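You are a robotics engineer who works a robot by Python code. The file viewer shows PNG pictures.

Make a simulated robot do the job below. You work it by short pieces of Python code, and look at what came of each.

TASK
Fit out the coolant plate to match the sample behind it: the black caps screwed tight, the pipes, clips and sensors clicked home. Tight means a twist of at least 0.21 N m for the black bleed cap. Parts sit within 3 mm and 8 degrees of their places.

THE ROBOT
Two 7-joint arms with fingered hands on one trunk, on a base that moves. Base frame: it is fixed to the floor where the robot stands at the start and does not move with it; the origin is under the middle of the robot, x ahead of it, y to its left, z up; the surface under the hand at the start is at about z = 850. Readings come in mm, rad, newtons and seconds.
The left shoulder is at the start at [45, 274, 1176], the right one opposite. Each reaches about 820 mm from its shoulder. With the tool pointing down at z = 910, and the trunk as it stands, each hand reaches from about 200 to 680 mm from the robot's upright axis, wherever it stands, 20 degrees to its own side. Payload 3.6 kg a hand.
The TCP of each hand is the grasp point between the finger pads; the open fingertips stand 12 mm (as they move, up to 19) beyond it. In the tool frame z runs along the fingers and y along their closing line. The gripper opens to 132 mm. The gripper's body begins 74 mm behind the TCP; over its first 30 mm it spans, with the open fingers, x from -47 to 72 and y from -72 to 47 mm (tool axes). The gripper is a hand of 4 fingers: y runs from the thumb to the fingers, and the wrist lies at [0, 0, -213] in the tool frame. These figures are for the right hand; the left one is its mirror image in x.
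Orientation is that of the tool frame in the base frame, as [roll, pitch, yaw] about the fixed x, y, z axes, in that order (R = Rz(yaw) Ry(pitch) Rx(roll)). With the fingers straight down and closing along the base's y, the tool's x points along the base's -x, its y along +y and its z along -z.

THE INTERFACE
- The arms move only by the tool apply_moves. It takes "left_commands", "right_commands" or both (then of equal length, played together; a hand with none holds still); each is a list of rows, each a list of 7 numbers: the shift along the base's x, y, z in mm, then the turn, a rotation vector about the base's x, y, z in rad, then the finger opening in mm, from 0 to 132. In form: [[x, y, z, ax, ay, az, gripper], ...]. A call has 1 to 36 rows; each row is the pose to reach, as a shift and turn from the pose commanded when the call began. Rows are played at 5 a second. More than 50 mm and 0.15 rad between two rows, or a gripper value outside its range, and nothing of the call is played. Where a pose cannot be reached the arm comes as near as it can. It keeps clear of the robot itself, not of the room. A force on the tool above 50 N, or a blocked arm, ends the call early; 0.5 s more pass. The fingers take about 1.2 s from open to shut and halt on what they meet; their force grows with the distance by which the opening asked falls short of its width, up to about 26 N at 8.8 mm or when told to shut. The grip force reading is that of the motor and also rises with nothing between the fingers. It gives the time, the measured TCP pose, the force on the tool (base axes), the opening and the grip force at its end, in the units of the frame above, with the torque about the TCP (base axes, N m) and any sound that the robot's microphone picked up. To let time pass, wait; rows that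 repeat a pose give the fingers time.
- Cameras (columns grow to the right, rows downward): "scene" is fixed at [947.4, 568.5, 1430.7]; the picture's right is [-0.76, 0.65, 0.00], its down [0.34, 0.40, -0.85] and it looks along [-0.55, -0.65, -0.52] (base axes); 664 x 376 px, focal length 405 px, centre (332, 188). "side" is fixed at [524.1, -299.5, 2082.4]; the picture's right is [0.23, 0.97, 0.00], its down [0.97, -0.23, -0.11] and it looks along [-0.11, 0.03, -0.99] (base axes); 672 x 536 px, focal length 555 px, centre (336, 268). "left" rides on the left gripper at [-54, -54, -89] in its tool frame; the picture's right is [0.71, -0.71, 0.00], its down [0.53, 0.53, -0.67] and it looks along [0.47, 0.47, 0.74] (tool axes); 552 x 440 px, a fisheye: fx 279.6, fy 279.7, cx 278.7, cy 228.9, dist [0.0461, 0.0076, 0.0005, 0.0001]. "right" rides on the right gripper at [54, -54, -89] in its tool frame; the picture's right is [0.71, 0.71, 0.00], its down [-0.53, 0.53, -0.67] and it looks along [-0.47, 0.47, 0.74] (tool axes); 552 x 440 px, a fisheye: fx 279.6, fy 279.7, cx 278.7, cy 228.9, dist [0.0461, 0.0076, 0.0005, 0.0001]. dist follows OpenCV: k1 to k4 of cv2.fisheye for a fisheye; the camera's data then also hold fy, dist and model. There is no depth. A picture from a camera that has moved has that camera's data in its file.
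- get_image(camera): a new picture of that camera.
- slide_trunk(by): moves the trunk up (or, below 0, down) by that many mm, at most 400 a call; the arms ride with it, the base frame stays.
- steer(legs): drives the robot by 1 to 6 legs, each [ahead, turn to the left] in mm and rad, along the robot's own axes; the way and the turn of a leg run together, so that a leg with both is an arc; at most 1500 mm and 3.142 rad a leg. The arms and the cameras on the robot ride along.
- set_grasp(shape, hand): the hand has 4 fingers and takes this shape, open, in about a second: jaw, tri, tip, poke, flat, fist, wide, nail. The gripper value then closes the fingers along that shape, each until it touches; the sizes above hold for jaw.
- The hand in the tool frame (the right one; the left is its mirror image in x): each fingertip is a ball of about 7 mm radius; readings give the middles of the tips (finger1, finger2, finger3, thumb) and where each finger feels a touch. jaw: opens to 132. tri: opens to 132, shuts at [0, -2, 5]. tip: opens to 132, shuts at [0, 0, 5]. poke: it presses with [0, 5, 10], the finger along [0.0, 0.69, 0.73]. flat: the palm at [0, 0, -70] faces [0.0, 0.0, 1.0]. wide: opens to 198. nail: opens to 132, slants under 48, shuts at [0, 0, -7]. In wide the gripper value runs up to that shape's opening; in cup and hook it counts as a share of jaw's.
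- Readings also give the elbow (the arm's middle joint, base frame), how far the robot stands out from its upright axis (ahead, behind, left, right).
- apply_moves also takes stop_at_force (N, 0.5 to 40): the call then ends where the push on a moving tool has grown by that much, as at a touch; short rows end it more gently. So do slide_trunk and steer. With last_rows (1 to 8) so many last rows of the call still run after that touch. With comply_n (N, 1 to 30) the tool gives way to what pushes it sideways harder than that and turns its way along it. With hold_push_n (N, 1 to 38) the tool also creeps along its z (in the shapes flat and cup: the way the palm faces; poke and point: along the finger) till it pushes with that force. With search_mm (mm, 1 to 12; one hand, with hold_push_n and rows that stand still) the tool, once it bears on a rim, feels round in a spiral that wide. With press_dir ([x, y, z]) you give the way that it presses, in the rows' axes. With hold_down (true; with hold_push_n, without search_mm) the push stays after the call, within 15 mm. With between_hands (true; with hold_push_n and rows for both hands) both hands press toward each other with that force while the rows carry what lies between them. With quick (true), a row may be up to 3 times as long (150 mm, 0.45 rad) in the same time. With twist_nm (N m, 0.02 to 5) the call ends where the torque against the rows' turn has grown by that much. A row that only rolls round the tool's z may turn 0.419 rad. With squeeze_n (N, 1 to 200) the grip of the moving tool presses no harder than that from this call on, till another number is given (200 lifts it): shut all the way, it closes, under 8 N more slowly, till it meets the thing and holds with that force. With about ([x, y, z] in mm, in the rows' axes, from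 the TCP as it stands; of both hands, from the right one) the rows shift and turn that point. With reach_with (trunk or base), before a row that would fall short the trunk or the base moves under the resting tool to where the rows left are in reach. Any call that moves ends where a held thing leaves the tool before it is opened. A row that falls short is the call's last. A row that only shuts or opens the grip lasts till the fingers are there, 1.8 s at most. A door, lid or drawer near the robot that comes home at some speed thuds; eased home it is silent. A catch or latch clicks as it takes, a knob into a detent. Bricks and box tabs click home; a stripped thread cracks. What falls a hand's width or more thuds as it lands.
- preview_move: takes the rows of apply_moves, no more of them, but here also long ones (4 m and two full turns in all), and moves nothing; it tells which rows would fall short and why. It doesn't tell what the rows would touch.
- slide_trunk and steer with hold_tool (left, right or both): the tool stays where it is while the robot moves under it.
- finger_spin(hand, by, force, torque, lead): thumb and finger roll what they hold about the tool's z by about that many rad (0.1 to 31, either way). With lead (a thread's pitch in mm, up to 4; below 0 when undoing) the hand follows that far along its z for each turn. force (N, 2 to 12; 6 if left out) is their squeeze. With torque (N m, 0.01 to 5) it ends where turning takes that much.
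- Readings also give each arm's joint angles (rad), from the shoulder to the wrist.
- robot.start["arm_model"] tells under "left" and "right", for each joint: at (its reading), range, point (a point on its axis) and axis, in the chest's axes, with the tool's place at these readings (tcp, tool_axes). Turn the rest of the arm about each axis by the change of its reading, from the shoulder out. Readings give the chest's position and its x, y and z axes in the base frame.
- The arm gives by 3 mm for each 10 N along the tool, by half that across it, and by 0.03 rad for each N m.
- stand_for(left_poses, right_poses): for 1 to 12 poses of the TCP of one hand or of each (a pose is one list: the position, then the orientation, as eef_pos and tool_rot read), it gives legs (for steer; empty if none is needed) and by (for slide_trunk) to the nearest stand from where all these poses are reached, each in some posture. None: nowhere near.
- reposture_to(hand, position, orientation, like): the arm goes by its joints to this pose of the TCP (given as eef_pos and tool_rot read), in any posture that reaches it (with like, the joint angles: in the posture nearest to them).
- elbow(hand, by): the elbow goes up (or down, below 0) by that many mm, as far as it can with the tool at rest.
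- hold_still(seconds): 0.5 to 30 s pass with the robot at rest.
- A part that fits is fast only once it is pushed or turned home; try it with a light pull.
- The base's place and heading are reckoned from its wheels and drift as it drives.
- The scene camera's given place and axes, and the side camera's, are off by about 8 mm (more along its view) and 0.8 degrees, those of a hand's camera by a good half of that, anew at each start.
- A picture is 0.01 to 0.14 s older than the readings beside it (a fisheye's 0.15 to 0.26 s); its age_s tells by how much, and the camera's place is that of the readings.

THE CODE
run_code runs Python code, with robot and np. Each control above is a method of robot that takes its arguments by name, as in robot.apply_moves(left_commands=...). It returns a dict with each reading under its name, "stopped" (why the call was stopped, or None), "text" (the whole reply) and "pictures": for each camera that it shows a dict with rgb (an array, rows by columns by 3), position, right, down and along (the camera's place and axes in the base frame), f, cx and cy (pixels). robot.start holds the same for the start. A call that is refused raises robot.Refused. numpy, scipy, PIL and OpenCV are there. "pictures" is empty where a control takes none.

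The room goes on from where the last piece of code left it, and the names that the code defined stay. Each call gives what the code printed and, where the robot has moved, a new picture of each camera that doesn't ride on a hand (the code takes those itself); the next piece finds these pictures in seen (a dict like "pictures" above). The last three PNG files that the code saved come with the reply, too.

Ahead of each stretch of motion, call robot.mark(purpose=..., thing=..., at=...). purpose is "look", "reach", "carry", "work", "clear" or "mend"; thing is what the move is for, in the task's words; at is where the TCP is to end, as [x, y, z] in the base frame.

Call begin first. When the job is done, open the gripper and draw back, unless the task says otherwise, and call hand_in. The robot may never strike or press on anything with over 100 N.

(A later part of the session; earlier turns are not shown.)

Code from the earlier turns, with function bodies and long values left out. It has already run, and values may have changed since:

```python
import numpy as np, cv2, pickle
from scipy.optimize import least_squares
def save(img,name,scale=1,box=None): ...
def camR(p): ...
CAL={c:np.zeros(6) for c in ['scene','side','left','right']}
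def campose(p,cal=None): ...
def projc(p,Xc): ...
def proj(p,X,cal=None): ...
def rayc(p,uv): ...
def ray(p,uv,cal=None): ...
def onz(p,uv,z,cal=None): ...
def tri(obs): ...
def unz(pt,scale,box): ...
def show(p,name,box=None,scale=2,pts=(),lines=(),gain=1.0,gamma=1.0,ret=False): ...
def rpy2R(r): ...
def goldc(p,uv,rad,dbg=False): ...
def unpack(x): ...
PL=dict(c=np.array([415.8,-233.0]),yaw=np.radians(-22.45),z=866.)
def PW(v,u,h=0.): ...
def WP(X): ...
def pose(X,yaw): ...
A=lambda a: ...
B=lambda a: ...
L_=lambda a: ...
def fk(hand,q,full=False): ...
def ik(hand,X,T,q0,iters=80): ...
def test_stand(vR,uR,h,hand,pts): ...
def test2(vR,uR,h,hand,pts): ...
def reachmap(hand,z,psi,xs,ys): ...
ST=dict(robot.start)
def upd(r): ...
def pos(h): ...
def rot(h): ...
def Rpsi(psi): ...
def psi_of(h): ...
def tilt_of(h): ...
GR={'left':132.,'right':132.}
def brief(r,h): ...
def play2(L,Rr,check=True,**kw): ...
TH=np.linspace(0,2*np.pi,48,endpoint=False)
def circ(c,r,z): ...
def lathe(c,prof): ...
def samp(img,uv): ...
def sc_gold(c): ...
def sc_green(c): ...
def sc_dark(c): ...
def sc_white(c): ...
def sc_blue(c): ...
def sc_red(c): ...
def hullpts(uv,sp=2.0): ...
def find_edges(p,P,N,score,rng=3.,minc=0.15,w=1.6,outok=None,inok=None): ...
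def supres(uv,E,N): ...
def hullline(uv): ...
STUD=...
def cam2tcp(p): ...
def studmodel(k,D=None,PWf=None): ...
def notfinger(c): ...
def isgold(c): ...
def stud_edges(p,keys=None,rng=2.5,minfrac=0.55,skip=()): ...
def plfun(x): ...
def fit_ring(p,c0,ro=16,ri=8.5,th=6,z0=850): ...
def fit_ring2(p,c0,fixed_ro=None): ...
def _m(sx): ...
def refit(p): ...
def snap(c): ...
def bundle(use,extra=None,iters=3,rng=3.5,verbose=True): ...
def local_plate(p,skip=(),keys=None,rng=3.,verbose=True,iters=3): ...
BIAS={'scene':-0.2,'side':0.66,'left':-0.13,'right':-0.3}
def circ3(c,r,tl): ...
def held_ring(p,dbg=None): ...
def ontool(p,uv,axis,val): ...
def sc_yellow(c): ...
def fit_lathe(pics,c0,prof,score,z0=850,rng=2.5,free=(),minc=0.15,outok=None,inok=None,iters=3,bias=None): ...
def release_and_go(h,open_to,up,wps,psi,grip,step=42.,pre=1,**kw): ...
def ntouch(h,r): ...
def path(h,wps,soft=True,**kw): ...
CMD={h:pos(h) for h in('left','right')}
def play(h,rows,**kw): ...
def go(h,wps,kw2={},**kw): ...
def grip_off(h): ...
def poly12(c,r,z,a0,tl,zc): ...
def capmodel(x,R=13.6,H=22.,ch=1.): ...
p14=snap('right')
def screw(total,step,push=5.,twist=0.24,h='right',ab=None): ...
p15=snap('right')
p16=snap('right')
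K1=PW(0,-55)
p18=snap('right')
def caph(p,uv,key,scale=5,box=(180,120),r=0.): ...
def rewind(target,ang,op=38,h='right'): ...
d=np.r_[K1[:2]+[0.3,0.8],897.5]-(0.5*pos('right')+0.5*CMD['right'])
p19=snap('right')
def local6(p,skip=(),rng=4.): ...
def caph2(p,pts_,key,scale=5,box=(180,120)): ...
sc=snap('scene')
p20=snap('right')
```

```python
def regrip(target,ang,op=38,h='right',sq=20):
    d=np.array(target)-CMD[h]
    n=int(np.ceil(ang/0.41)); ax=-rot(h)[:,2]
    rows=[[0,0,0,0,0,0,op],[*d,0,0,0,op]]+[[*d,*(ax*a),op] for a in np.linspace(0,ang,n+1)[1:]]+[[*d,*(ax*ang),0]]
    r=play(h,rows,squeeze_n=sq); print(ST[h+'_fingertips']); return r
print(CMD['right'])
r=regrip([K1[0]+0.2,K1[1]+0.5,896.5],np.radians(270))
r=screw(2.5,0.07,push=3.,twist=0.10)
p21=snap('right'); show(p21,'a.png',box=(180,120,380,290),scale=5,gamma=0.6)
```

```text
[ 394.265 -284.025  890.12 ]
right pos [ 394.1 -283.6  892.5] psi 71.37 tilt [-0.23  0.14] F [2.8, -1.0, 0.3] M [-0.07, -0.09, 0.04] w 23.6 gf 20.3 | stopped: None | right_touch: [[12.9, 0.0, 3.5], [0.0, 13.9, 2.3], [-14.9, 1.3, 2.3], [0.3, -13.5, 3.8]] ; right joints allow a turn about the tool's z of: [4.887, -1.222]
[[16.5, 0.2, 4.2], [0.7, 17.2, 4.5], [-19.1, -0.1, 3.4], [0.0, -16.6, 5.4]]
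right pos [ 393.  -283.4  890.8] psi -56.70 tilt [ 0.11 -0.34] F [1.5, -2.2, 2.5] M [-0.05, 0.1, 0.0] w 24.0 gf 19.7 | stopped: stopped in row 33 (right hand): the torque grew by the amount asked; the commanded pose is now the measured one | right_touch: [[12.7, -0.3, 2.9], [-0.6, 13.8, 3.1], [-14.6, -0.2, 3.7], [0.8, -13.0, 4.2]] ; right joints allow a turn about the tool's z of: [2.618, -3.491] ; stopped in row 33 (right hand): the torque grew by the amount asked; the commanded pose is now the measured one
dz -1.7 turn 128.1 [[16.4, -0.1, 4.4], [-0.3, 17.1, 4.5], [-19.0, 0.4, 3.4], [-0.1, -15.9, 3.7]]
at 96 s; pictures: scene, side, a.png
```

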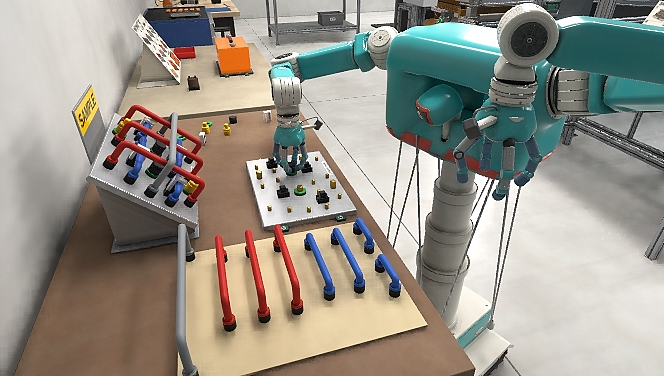

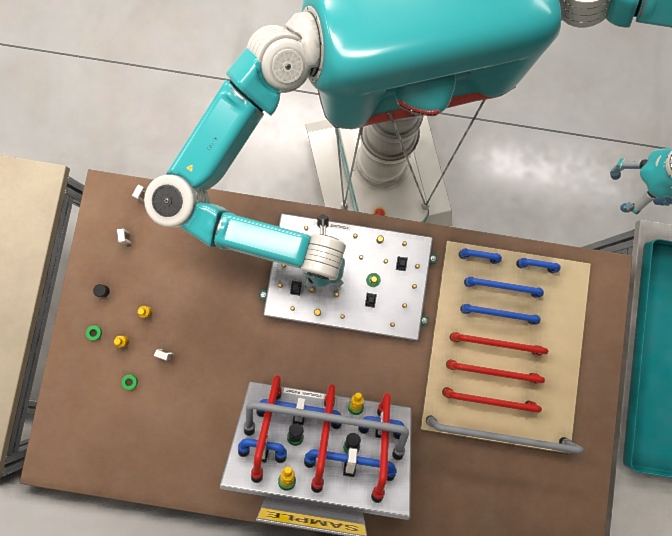

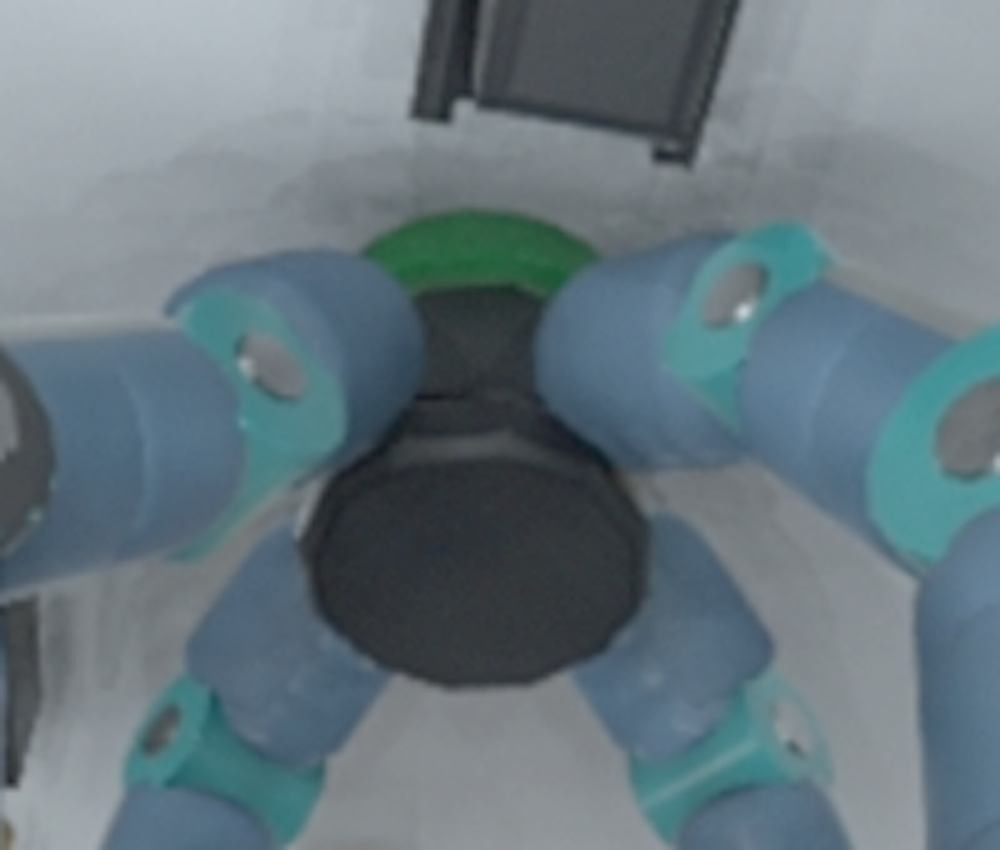

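```python
r=screw(0.15,0.03,push=3.,twist=0.28)
```

```text
right pos [ 393.1 -283.3  890.8] psi -65.01 tilt [ 0.   -0.63] F [1.7, -1.6, 3.1] M [-0.06, 0.09, 0.26] w 24.3 gf 19.6 | stopped: None | right_touch: [[12.8, 0.2, 2.8], [-0.1, 14.6, 3.4], [-15.4, 0.5, 3.0], [0.9, -13.1, 4.1]] ; right joints allow a turn about the tool's z of: [2.443, -3.665]
dz 0.0 turn 8.3 [[16.4, -0.1, 4.4], [-0.3, 17.1, 4.5], [-19.0, 0.4, 3.4], [-0.1, -15.9, 3.7]]
at 99 s; pictures: scene, side
```

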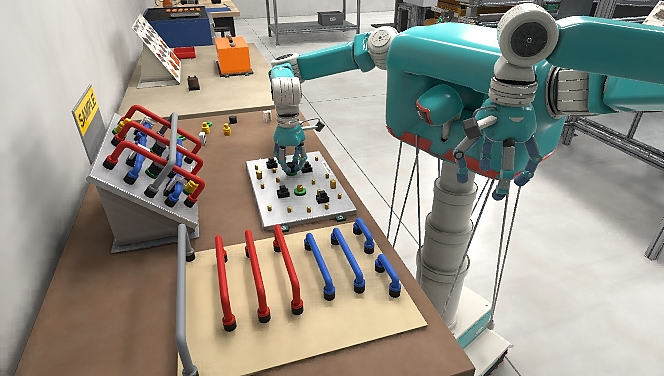

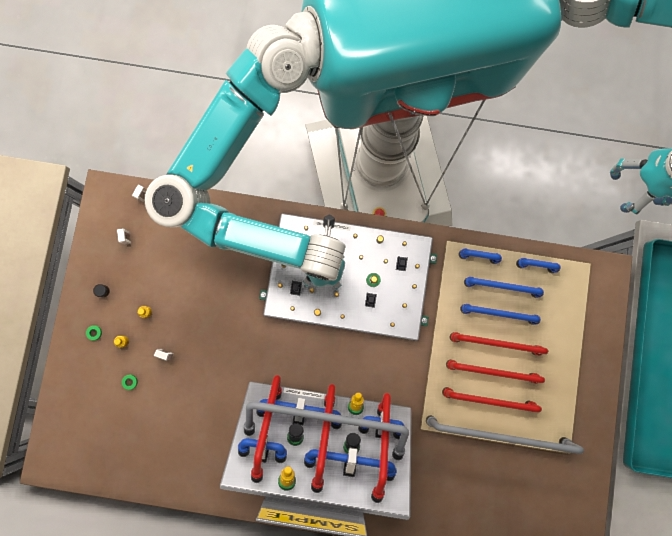

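```python
r=play('right',[[0,0,0,0,0,-0.025,0]]*3,check=False,twist_nm=0.09)
print(r['text'])
```

```text
right pos [ 393.1 -283.3  890.9] psi -66.21 tilt [-0.1  -0.42] F [1.4, -2.5, 0.8] M [-0.04, 0.14, 0.2] w 24.3 gf 20.4 | stopped: None | right_touch: [[11.9, 0.0, 2.7], [0.4, 14.4, 3.1], [-14.4, 0.0, 2.9], [0.9, -13.1, 3.6]] ; right joints allow a turn about the tool's z of: [2.443, -3.665]
t: 99.2
left_eef_pos: [398.2, 299.0, 1110.7]
left_tool_rot: [-3.138, -0.005, -2.358]
left_contact_force: [-0.3, -0.2, -0.3]
left_mean force: [-0.28, -0.33, 0.03]
left_moment: [0.01, 0.01, 0.0]
left_width: 69.8
left_finger_force: 0.0
left_shape: jaw
left_fingertips: [[-41.5, 0.0, 4.9], [-0.3, 41.3, 5.0], [41.5, 0.2, 5.2], [0.3, -42.6, 4.8]]
left_joint angles: [1.724, 1.398, -1.272, 1.962, -1.164, 1.679, 0.176]
left_elbow: [214.0, 515.9, 1282.2]
right_eef_pos: [393.1, -283.3, 890.9]
right_tool_rot: [-3.137, 0.006, 1.986]
right_contact_force: [1.4, -2.5, 0.8]
right_mean force: [1.57, -2.19, 1.53]
right_moment: [-0.04, 0.14, 0.2]
right_width: 24.3
right_finger_force: 20.4
right_shape: jaw
right_fingertips: [[16.4, -0.1, 4.4], [-0.3, 17.1, 4.5], [-19.0, 0.4, 3.4], [0.2, -16.2, 5.0]]
right_touch: [[11.9, 0.0, 2.7], [0.4, 14.4, 3.1], [-14.4, 0.0, 2.9], [0.9, -13.1, 3.6]]
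right_joint angles: [0.836, 1.079, -0.808, 2.075, 1.33, -1.696, 0.648]
right_elbow: [227.3, -516.5, 1079.3]
right joints allow a turn about the tool's z of: [2.443, -3.665]
trunk travel left (down, up): [-431.0, 245.0]
robot x, y, heading: [-1.5, 0.1, -0.004]
stands out: [505.0, 250.0, 589.0, 589.0]
chest position: [8.4, -0.4, 1154.0]
chest axes: [[0.9996, 0.0001, -0.0276], [-0.0001, 1.0, 0.0002], [0.0276, -0.0002, 0.9996]]
at 99 s; pictures: scene, side
```

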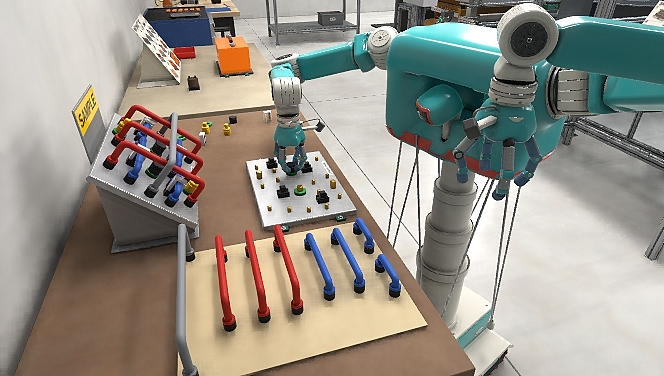

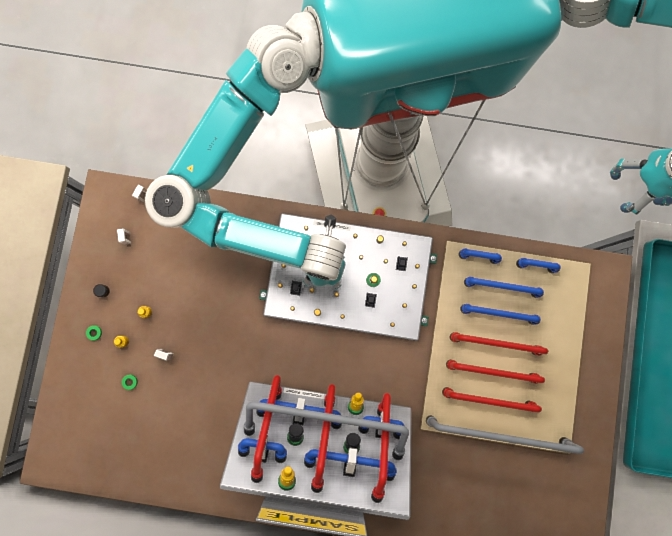

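```python
r=screw(0.12,0.03,push=3.,twist=0.13)
p22=snap('right'); show(p22,'a.png',box=(180,120,380,290),scale=5,gamma=0.6)
```

```text
right pos [ 393.2 -283.3  890.9] psi -73.09 tilt [-0.24 -0.49] F [2.2, -0.9, 2.8] M [-0.03, 0.05, 0.37] w 24.3 gf 20.2 | stopped: None | right_touch: [[13.3, 0.2, 3.8], [-0.5, 14.1, 2.3], [-15.2, -1.4, 3.0], [1.1, -12.9, 3.9]] ; right joints allow a turn about the tool's z of: [2.269, -3.84]
dz 0.0 turn 6.9 [[16.4, -0.1, 4.4], [-0.3, 17.1, 4.5], [-19.0, 0.4, 3.4], [0.2, -16.2, 5.0]]
at 100 s; pictures: scene, side, a.png
```

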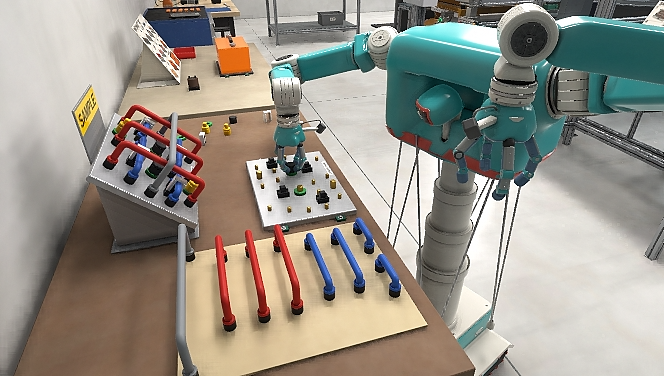

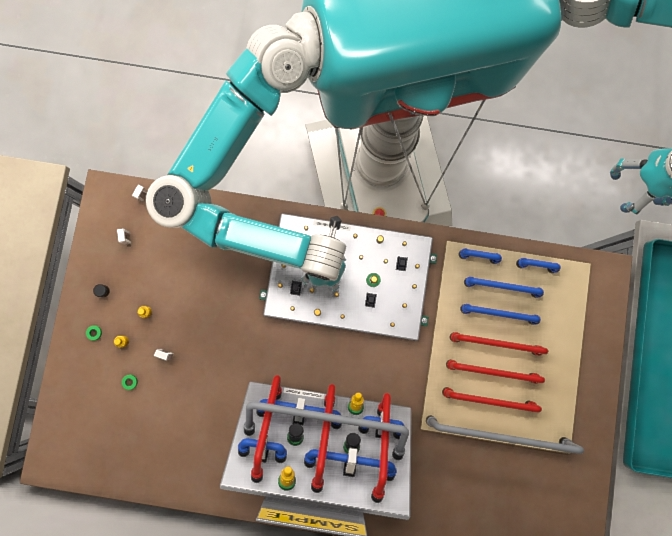

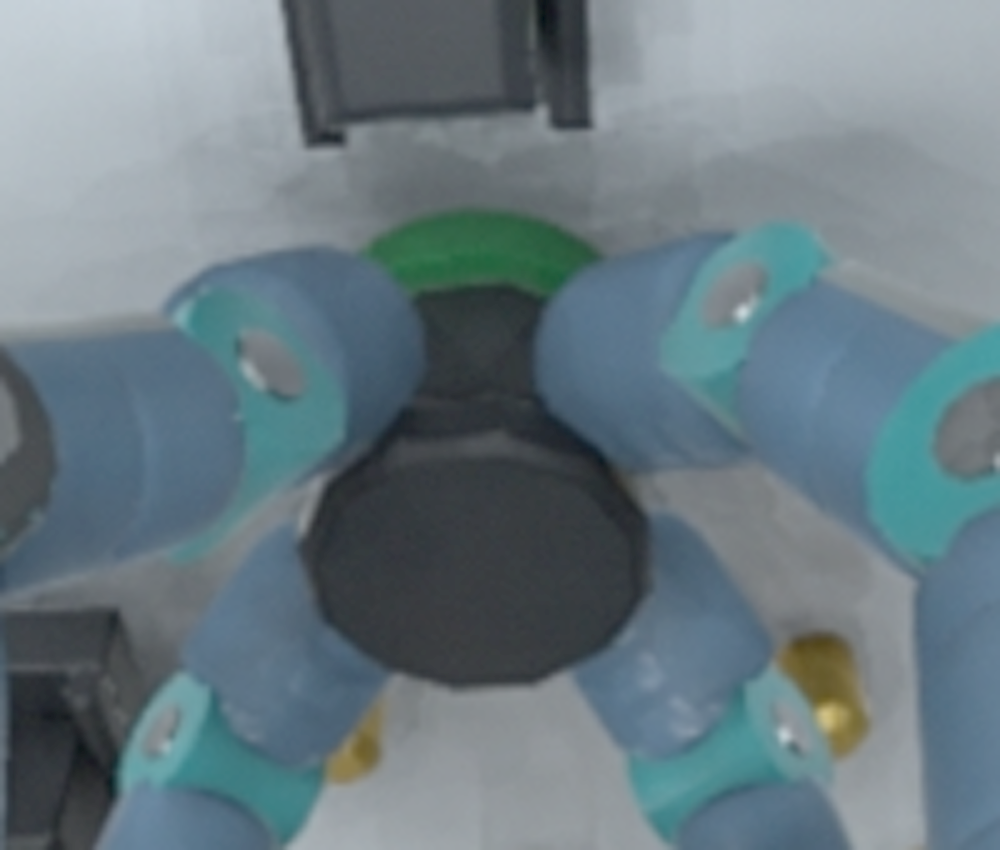

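```python
robot.mark(purpose='clear',thing='first black cap',at=list(pos('right')+[0,0,50]))
r=play('right',[[0,0,0,0,0,0,40]])
X=np.array([322.5,-772.5])
robot.mark(purpose='reach',thing='second black cap',at=[*X,872.5])
p=pos('right')
r=go('right',[[p[0],p[1],945],[*X,945],[*X,876]],psi=25,grip=44,turn=(0.12,0.8),gspan=(0.3,0.6))
p23=snap('right')
x=fit_lathe([p23],X,lambda r,h:[(r,0),(r,h-1.5),(r-1.5,h)],sc_dark,free=[13.7,22],rng=6,outok=notfinger); print(x.round(2),(x[:2]-pos('right')[:2]).round(2))
show(p23,'a.png',scale=2,gamma=0.7,lines=[hullline(proj(p23,lathe([x[0],x[1],850],[(x[2],0),(x[2],x[3]-1.5),(x[2]-1.5,x[3])])))])
```

```text
right pos [ 393.2 -282.6  889.1] psi -73.60 tilt [ 0.03 -0.23] F [0.0, 0.4, -0.9] M [-0.01, 0.01, 0.02] w 40.9 gf 0.0 | stopped: None | right joints allow a turn about the tool's z of: [2.269, -3.84]
right pos [ 322.5 -772.2  875.6] psi 24.79 tilt [-0.12 -0.02] F [0.9, 0.6, 0.0] M [0.0, -0.01, -0.03] w 44.2 gf 0.0 | stopped: None | right joints allow a turn about the tool's z of: [5.585, -0.349]
[ 322.13 -770.67   13.17   23.85] [-0.37  1.53]
at 106 s; pictures: scene, side, a.png
```

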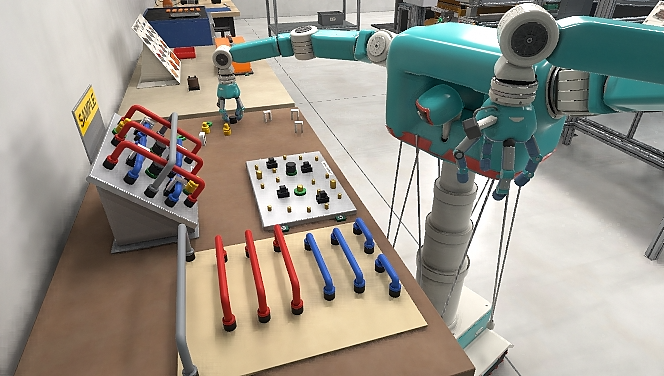

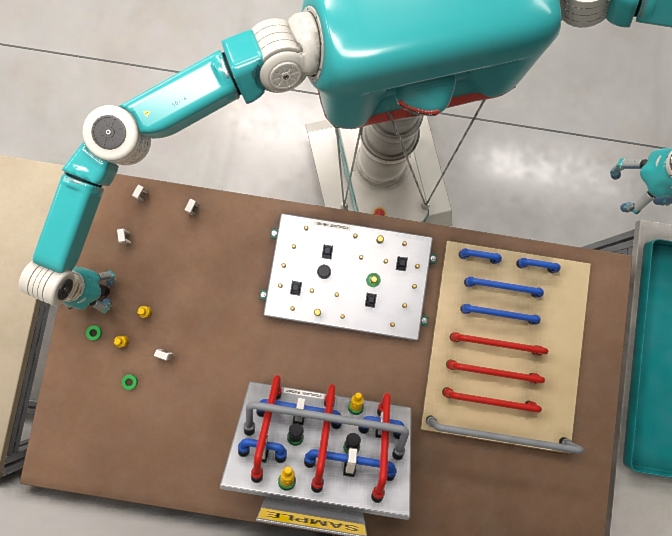

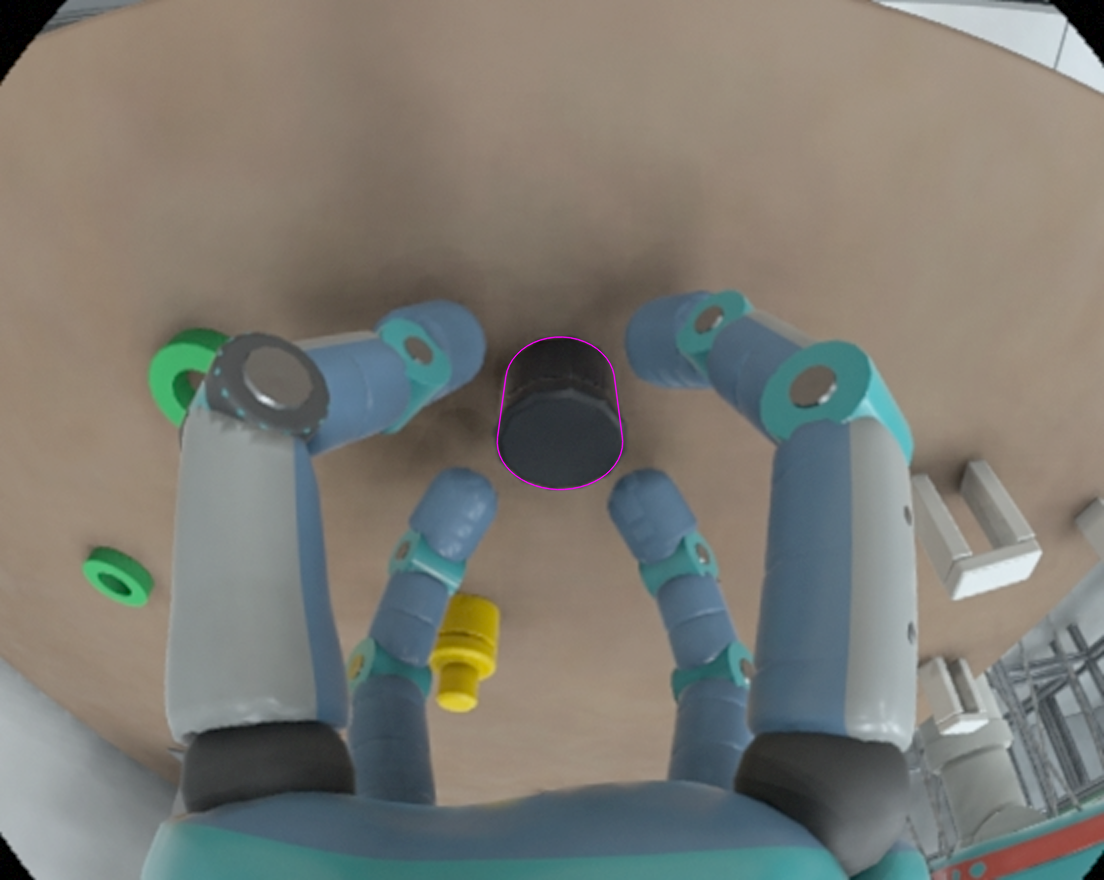

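```python
d=[-0.3,1.8,-3.4]
r=play('right',[[*d,0,0,0,44],[*d,0,0,0,0]],squeeze_n=20); print(ST['right_fingertips'])
assert 20<ST['right_width']<30
o=Rpsi(143)@grip_off('right'); K2=PW(0,55)
robot.mark(purpose='carry',thing='second black cap',at=[K2[0],K2[1],903.])
p=pos('right')
r=go('right',[[p[0],p[1],948],[K2[0]-o[0],K2[1]-o[1],948],[K2[0]-o[0],K2[1]-o[1],915]],psi=143,turn=(0.16,0.9),astep=0.148)
print(ST['right_fingertips'])
p24=snap('right')
xp=local_plate(p24,skip=('K2','K1'),rng=5)
lib11=r'''
def held_cyl(p,prof,zg,score,c0=None,dbg=None,rng=4,gamma=0.6,minc=0.1,outok=None,inok=None,sz=0.7):
    """round part in the fingers; prof heights from its bottom; zg: tool z of its bottom"""
    T=p['T']; tips=p['tips']
    if c0 is None: c0=np.array([(tips[0,0]+tips[2,0])/2,(tips[1,1]+tips[3,1])/2])
    M=lambda x:p['tcp']+np.concatenate([np.c_[x[0]+r*np.cos(TH),x[1]+r*np.sin(TH),np.full(48,x[2]-h)] for r,h in prof])@T.T
    x=np.r_[c0,zg]; x0=x.copy()
    for it in range(3):
        P,N=hullpts(proj(p,M(x)),1.2); E,NN=find_edges(p,P,N,score,rng=rng if it==0 else 2.5,minc=minc,outok=outok or notfinger,inok=inok)
        x=least_squares(lambda x:np.r_[supres(proj(p,M(x)),E,NN)/0.5/np.sqrt(max(len(E),1)/15),(x-x0)/[1.,1.,sz]],x,loss='soft_l1').x
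    if dbg: show(p,dbg,box=(215,135,345,275),scale=7,gamma=gamma,lines=[hullline(proj(p,M(x)))],pts=list(E))
    print('part in tool',x.round(2),'by tips',np.round(c0,2),len(E))
    return p['tcp']+T@x
'''
open('lib.py','a').write(lib11); exec(lib11)
B=held_cyl(p24,[(13.7,0),(13.7,20.5),(12.3,22)],22.2,sc_dark,dbg='a.png')
print('need',(plfun(xp)(*STUD['K2'])-B).round(2))
```

```text
right pos [ 323.5 -769.7  873.5] psi 24.79 tilt [-0.14  0.03] F [-0.4, 0.3, 0.5] M [-0.04, 0.03, -0.02] w 25.2 gf 19.8 | stopped: None | right_touch: [[14.3, 0.1, 4.4], [-0.1, 14.0, 4.6], [-14.8, -0.2, 4.8], [-0.3, -13.8, 3.5]] ; right joints allow a turn about the tool's z of: [5.585, -0.349]
[[17.0, -0.3, 5.5], [0.4, 19.4, 5.5], [-19.3, 0.2, 5.0], [-0.1, -18.0, 3.2]]
right pos [ 438.2 -182.6  914.8] psi 142.93 tilt [-0.    0.19] F [-0.1, 0.6, 0.3] M [-0.01, 0.01, 0.02] w 25.4 gf 20.1 | stopped: None | right_touch: [[12.3, -0.3, 5.0], [0.8, 14.4, 3.5], [-14.9, -0.2, 5.0], [0.0, -13.1, 4.1]] ; right joints allow a turn about the tool's z of: [5.934, 0.0]
[[16.8, -0.1, 5.3], [-0.3, 18.3, 3.9], [-17.9, 0.5, 5.7], [-0.6, -17.0, 3.4]]
studs ['S2', 'bl2a', 'bl2b', 'bs1b', 'bs2b', 'ga', 'gb', 'r1f', 'r2f', 'r2n'] shift [-0.34  1.5  -0.12] yaw 0.12 rms 0.24
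part in tool [-0.61 -0.68 20.4 ] by tips [-0.55  0.65] 69
need [ -1.99   0.41 -28.45]
at 113 s; pictures: scene, side, a.png
```

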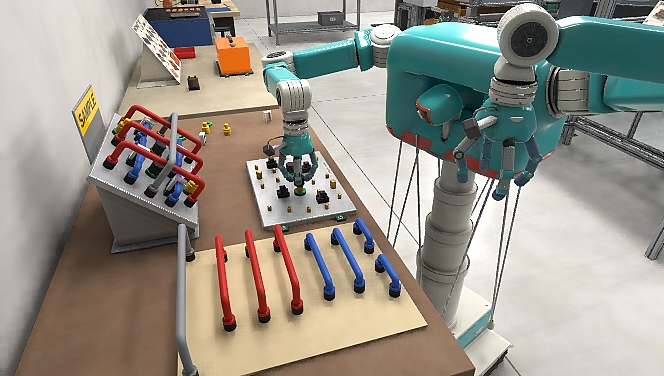

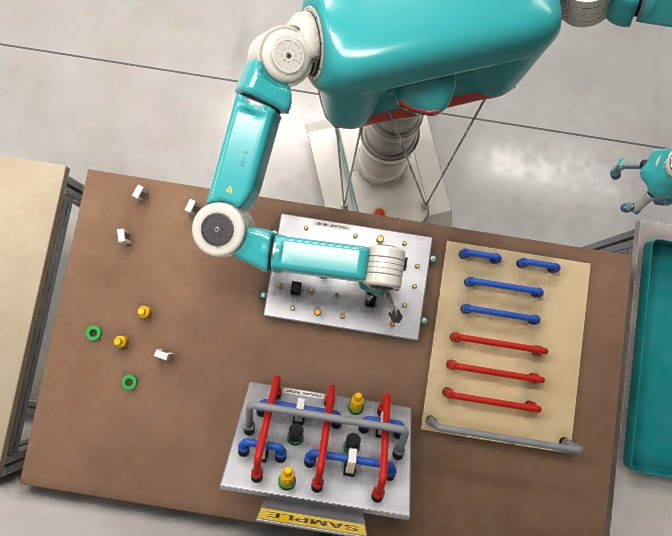

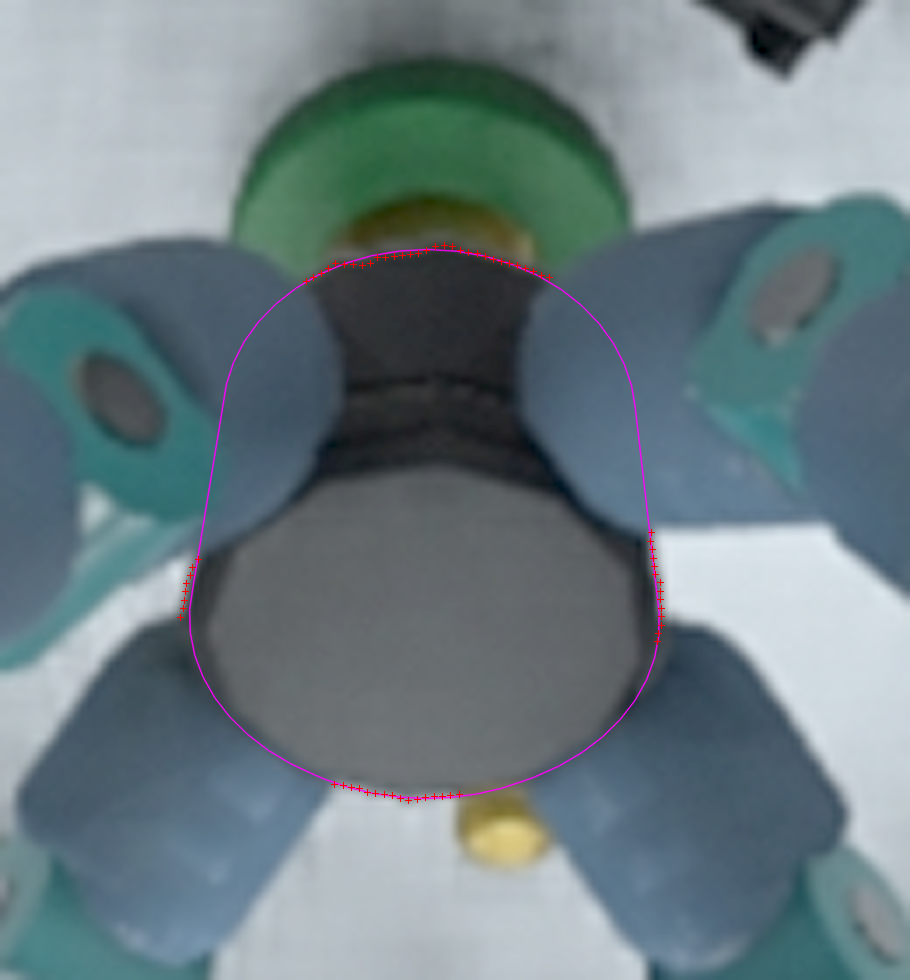

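```python
dx,dy=-1.0,0.8
rows=[[dx,dy,-z,0,0,0,0] for z in (2.5,5,7.5,10,12,13.5)]
r=play('right',rows,stop_at_force=6); print(ST['right_fingertips'])
assert pos('right')[2]<908
robot.mark(purpose='work',thing='second black cap',at=[K2[0],K2[1],896.])
def roll(total,step,push=3.5,twist=0.15,h='right'):
    n=int(np.ceil(total/step-1e-6)); a=np.linspace(0,total,n+1)[1:]; ax=rot(h)[:,2]
    z0=pos(h)[2]; ps0=psi_of(h)
    r=play(h,[[0,0,0,*(ax*x),GR[h]] for x in a],check=False,hold_push_n=push,twist_nm=twist)
    print('dz',round(pos(h)[2]-z0,2),'turn',round((ps0-psi_of(h))%360,1),ST[h+'_fingertips']); return r
r=screw(1.2,0.15,push=5.,twist=0.15)
p25=snap('right'); show(p25,'a.png',box=(180,120,380,290),scale=5,gamma=0.6)
```

```text
right pos [ 436.6 -182.1  901.9] psi 143.10 tilt [-0.23 -0.02] F [0.4, -1.2, -0.3] M [0.05, -0.01, 0.02] w 25.0 gf 20.0 | stopped: None | right_touch: [[13.0, 0.6, 5.4], [-0.1, 13.9, 4.4], [-15.3, 0.3, 4.8], [0.2, -13.7, 4.4]] ; right joints allow a turn about the tool's z of: [5.934, -0.175]
[[16.8, -0.1, 5.3], [-0.3, 18.3, 3.9], [-17.9, 0.5, 5.7], [-0.6, -17.0, 3.4]]
right pos [ 437.3 -182.1  900.8] psi 74.35 tilt [0.03 0.23] F [-1.9, -0.5, 3.1] M [0.0, 0.01, 0.03] w 25.3 gf 20.1 | stopped: None | right_touch: [[13.1, -0.3, 4.7], [-0.2, 13.9, 4.7], [-15.5, -0.4, 4.4], [0.3, -14.1, 3.8]] ; right joints allow a turn about the tool's z of: [4.712, -1.222]
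dz -1.1 turn 68.8 [[16.8, -0.1, 5.3], [-0.3, 18.3, 3.9], [-17.9, 0.5, 5.7], [-0.6, -17.0, 3.4]]
at 116 s; pictures: scene, side, a.png
```

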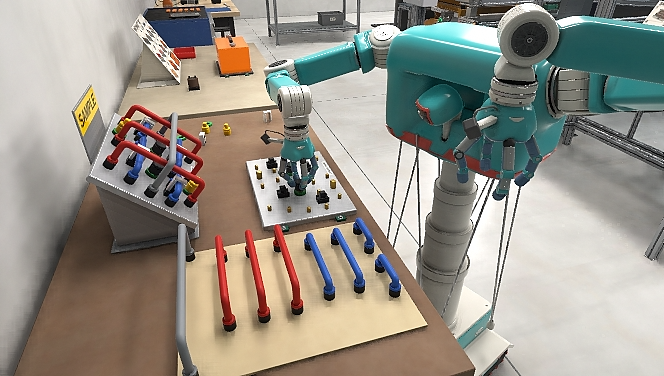

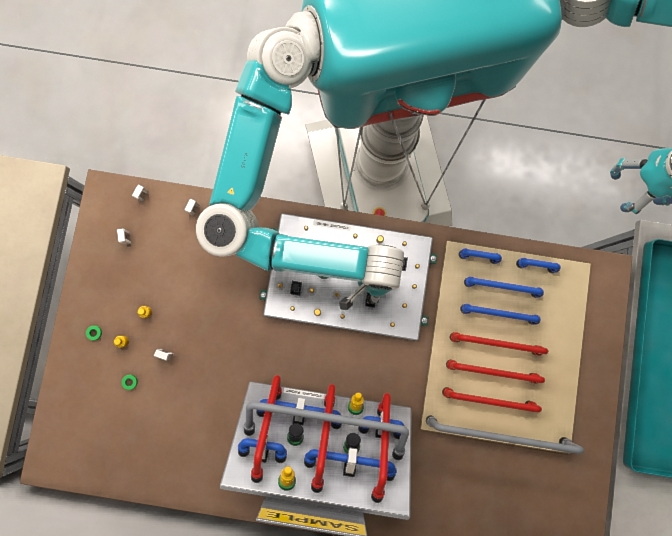

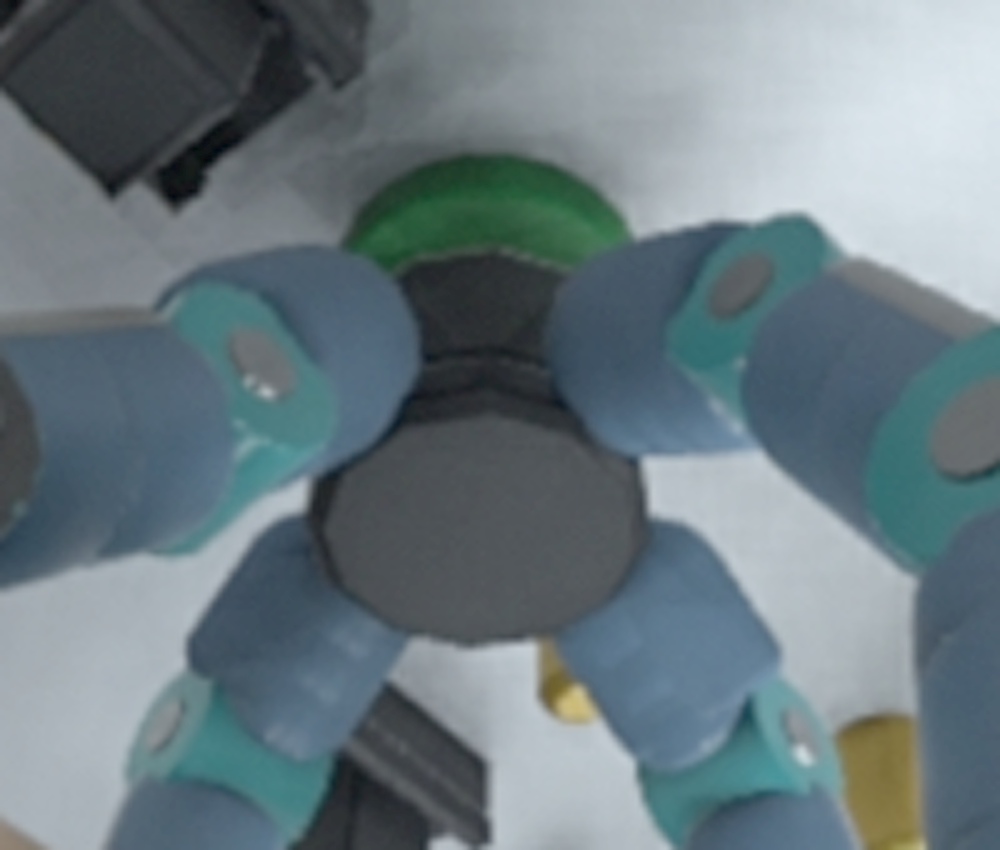

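```python
tot=68.8
r=roll(4.6,0.25); tot+=np.degrees(4.6)
for i in range(2):
    if r['stopped']: break
    ztop=866+35.6-2*tot/360
    r=regrip([K2[0]+0.2,K2[1]+0.3,ztop+1.0],np.radians(330))
    if r['stopped']: break
    r=roll(np.radians(330),0.25 if i==0 else 0.2); tot+=330
print(tot)
p26=snap('right'); show(p26,'a.png',box=(180,120,380,290),scale=5,gamma=0.6)
```

```text
right pos [ 436.8 -182.1  900.3] psi 170.83 tilt [0.21 0.58] F [-0.5, 1.2, 4.3] M [0.01, 0.03, 0.04] w 25.3 gf 19.7 | stopped: None | right_touch: [[13.4, -0.3, 4.8], [0.6, 14.1, 3.6], [-14.6, 0.2, 5.1], [-0.1, -14.8, 4.1]] ; right joints allow a turn about the tool's z of: [0.175, -5.934]
dz -0.5 turn 263.5 [[16.8, -0.1, 5.3], [-0.3, 18.3, 3.9], [-17.9, 0.5, 5.7], [-0.6, -17.0, 3.4]]
right pos [ 437.2 -183.7  897.4] psi 140.75 tilt [-0.46  0.26] F [1.1, 1.7, 0.0] M [0.06, -0.04, 0.02] w 22.7 gf 14.5 | stopped: None | right_touch: [[12.9, -0.2, 6.0], [0.1, 14.6, 4.8], [-15.1, 0.2, 5.1], [-0.7, -14.4, 4.7]] ; right joints allow a turn about the tool's z of: [5.934, -0.175]
[[16.8, -0.1, 5.3], [0.1, 18.1, 5.0], [-18.4, 0.0, 5.4], [-0.4, -17.8, 5.0]]
right pos [ 437. -182.  894.] psi 170.89 tilt [-0.01  0.67] F [1.2, 1.7, 3.7] M [0.06, -0.06, 0.0] w 23.3 gf 20.5 | stopped: None | right_touch: [[12.6, 1.4, 4.1], [-0.3, 13.6, 2.5], [-14.6, -1.1, 3.9], [0.7, -14.1, 4.2]] ; right joints allow a turn about the tool's z of: [0.175, -5.934]
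dz -3.4 turn 329.9 [[15.8, 0.1, 4.9], [0.3, 17.6, 3.4], [-18.0, -0.3, 4.6], [0.3, -17.2, 5.2]]
right pos [ 434.3 -184.1  900.1] psi 140.64 tilt [-0.28  0.57] F [-0.4, -0.6, 1.0] M [0.0, -0.02, -0.01] w 26.1 gf 10.8 | stopped: None | right_touch: [[13.3, -0.9, 5.8], [0.6, 11.6, 6.3], -, [-1.0, -15.6, 4.6]] ; right joints allow a turn about the tool's z of: [5.934, -0.175]
[[19.3, -0.3, 6.3], [0.1, 18.0, 5.9], [-21.6, 0.4, 5.7], [0.3, -21.2, 5.8]]
right pos [ 436.  -183.8  895. ] psi 170.54 tilt [-0.31  0.55] F [1.0, 0.0, 3.5] M [0.02, -0.06, 0.0] w 25.9 gf 19.3 | stopped: None | right_touch: [[12.4, 0.2, 4.7], [0.4, 11.4, 5.7], [-15.3, 0.3, 3.8], [0.7, -16.2, 3.5]] ; right joints allow a turn about the tool's z of: [0.175, -5.934]
dz -5.1 turn 330.1 [[16.7, 0.0, 4.9], [-0.3, 15.3, 4.1], [-19.4, 0.2, 4.5], [0.3, -18.2, 4.1]]
992.3605857601787
at 145 s; pictures: scene, side, a.png
```

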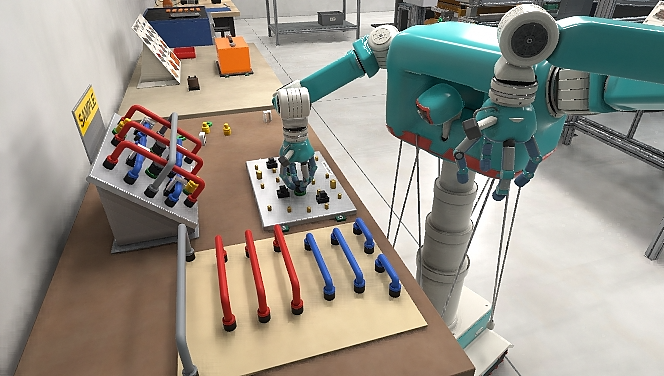

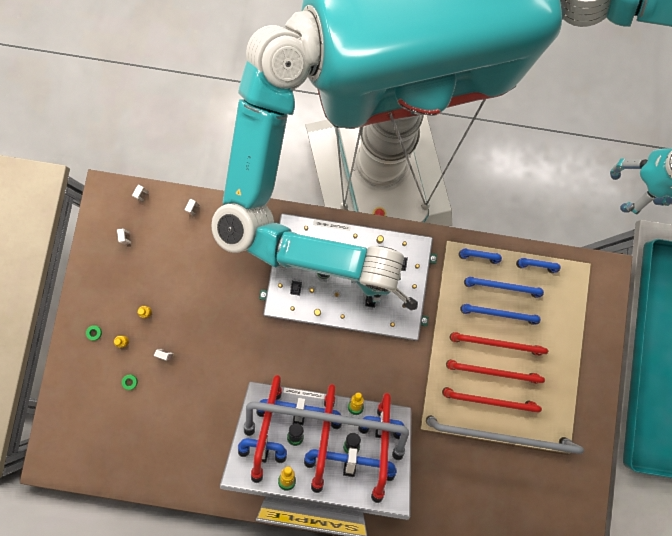

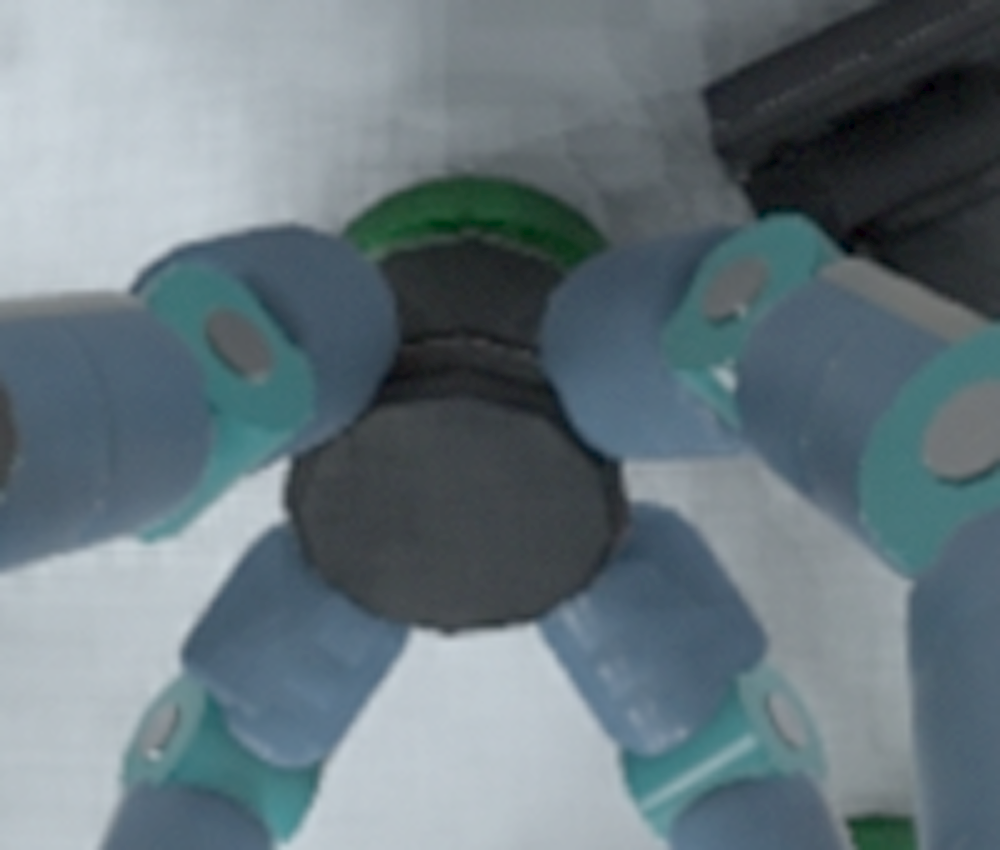

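```python
r=regrip([K2[0]+0.2,K2[1]+0.5,896.3],np.radians(270))
r=screw(2.7,0.08,push=3.,twist=0.10)
if r['stopped']:
    r=screw(0.20,0.03,push=3.,twist=0.32)
p27=snap('right'); show(p27,'a.png',box=(180,120,380,290),scale=5,gamma=0.6)
```

```text
right pos [ 436.4 -182.9  896.4] psi 80.71 tilt [-0.36  0.52] F [-0.6, -0.1, -0.5] M [-0.01, 0.02, 0.0] w 25.9 gf 17.2 | stopped: None | right_touch: [[13.9, -0.5, 4.3], [-0.2, 15.2, 5.1], [-14.3, 0.0, 3.6], [-0.1, -13.1, 3.9]] ; right joints allow a turn about the tool's z of: [4.887, -1.222]
[[16.7, 0.0, 5.1], [0.5, 19.2, 4.9], [-18.4, -0.2, 4.2], [0.2, -16.9, 3.9]]
right pos [ 435.  -181.8  894.4] psi -24.61 tilt [0.29 0.09] F [0.0, -3.0, 2.4] M [0.02, 0.0, 0.03] w 25.8 gf 19.9 | stopped: stopped in row 24 (right hand): the torque grew by the amount asked; the commanded pose is now the measured one | right_touch: [[14.1, 0.1, 4.9], [0.6, 14.8, 4.0], [-14.5, 0.3, 5.1], [0.9, -13.2, 3.4]] ; right joints allow a turn about the tool's z of: [2.967, -2.967] ; stopped in row 24 (right hand): the torque grew by the amount asked; the commanded pose is now the measured one
dz -2.0 turn 105.3 [[16.7, 0.0, 5.1], [-0.3, 17.5, 4.1], [-18.4, -0.2, 4.2], [0.2, -16.9, 3.9]]
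right pos [ 434.9 -181.8  894.3] psi -35.50 tilt [ 0.03 -0.06] F [1.0, -2.3, 2.7] M [0.01, -0.01, 0.24] w 25.8 gf 20.1 | stopped: None | right_touch: [[13.1, -0.4, 4.3], [-0.2, 15.2, 4.4], [-14.3, -0.1, 4.3], [0.2, -13.3, 4.4]] ; right joints allow a turn about the tool's z of: [2.793, -3.316]
dz -0.1 turn 10.9 [[16.7, 0.0, 5.1], [-0.3, 17.5, 4.1], [-18.4, -0.2, 4.2], [0.2, -16.9, 3.9]]
at 158 s; pictures: scene, side, a.png
```

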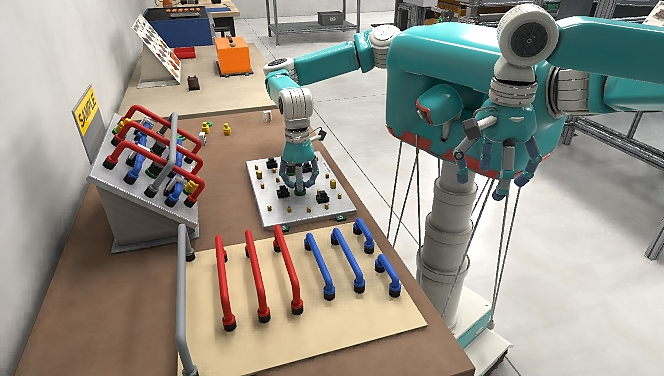

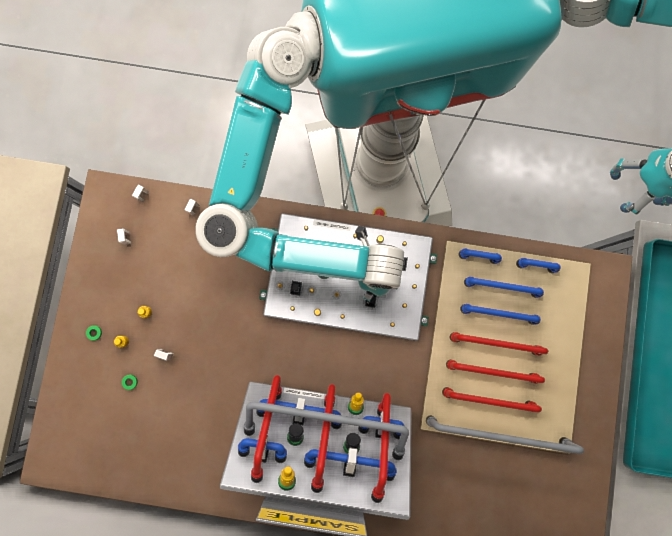

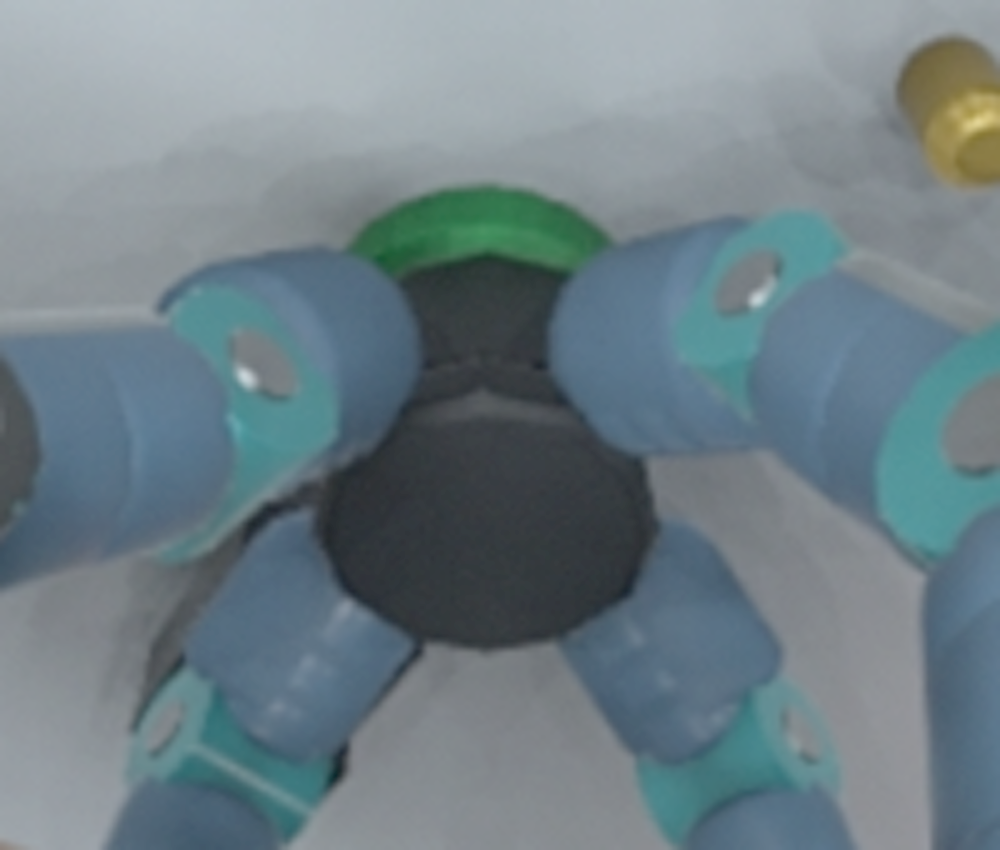

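```python
r=screw(0.12,0.03,push=3.,twist=0.14)
```

```text
right pos [ 434.9 -181.6  894.3] psi -42.03 tilt [ 0.24 -0.34] F [0.3, -2.4, 2.1] M [0.05, 0.03, 0.35] w 25.8 gf 20.0 | stopped: None | right_touch: [[14.6, -0.1, 5.3], [0.1, 14.2, 4.1], [-14.0, 0.1, 3.3], [0.4, -12.9, 3.2]] ; right joints allow a turn about the tool's z of: [2.618, -3.316]
dz 0.0 turn 6.5 [[16.7, 0.0, 5.1], [-0.3, 17.5, 4.1], [-18.4, -0.2, 4.2], [0.2, -16.9, 3.9]]
at 159 s; pictures: scene, side
```

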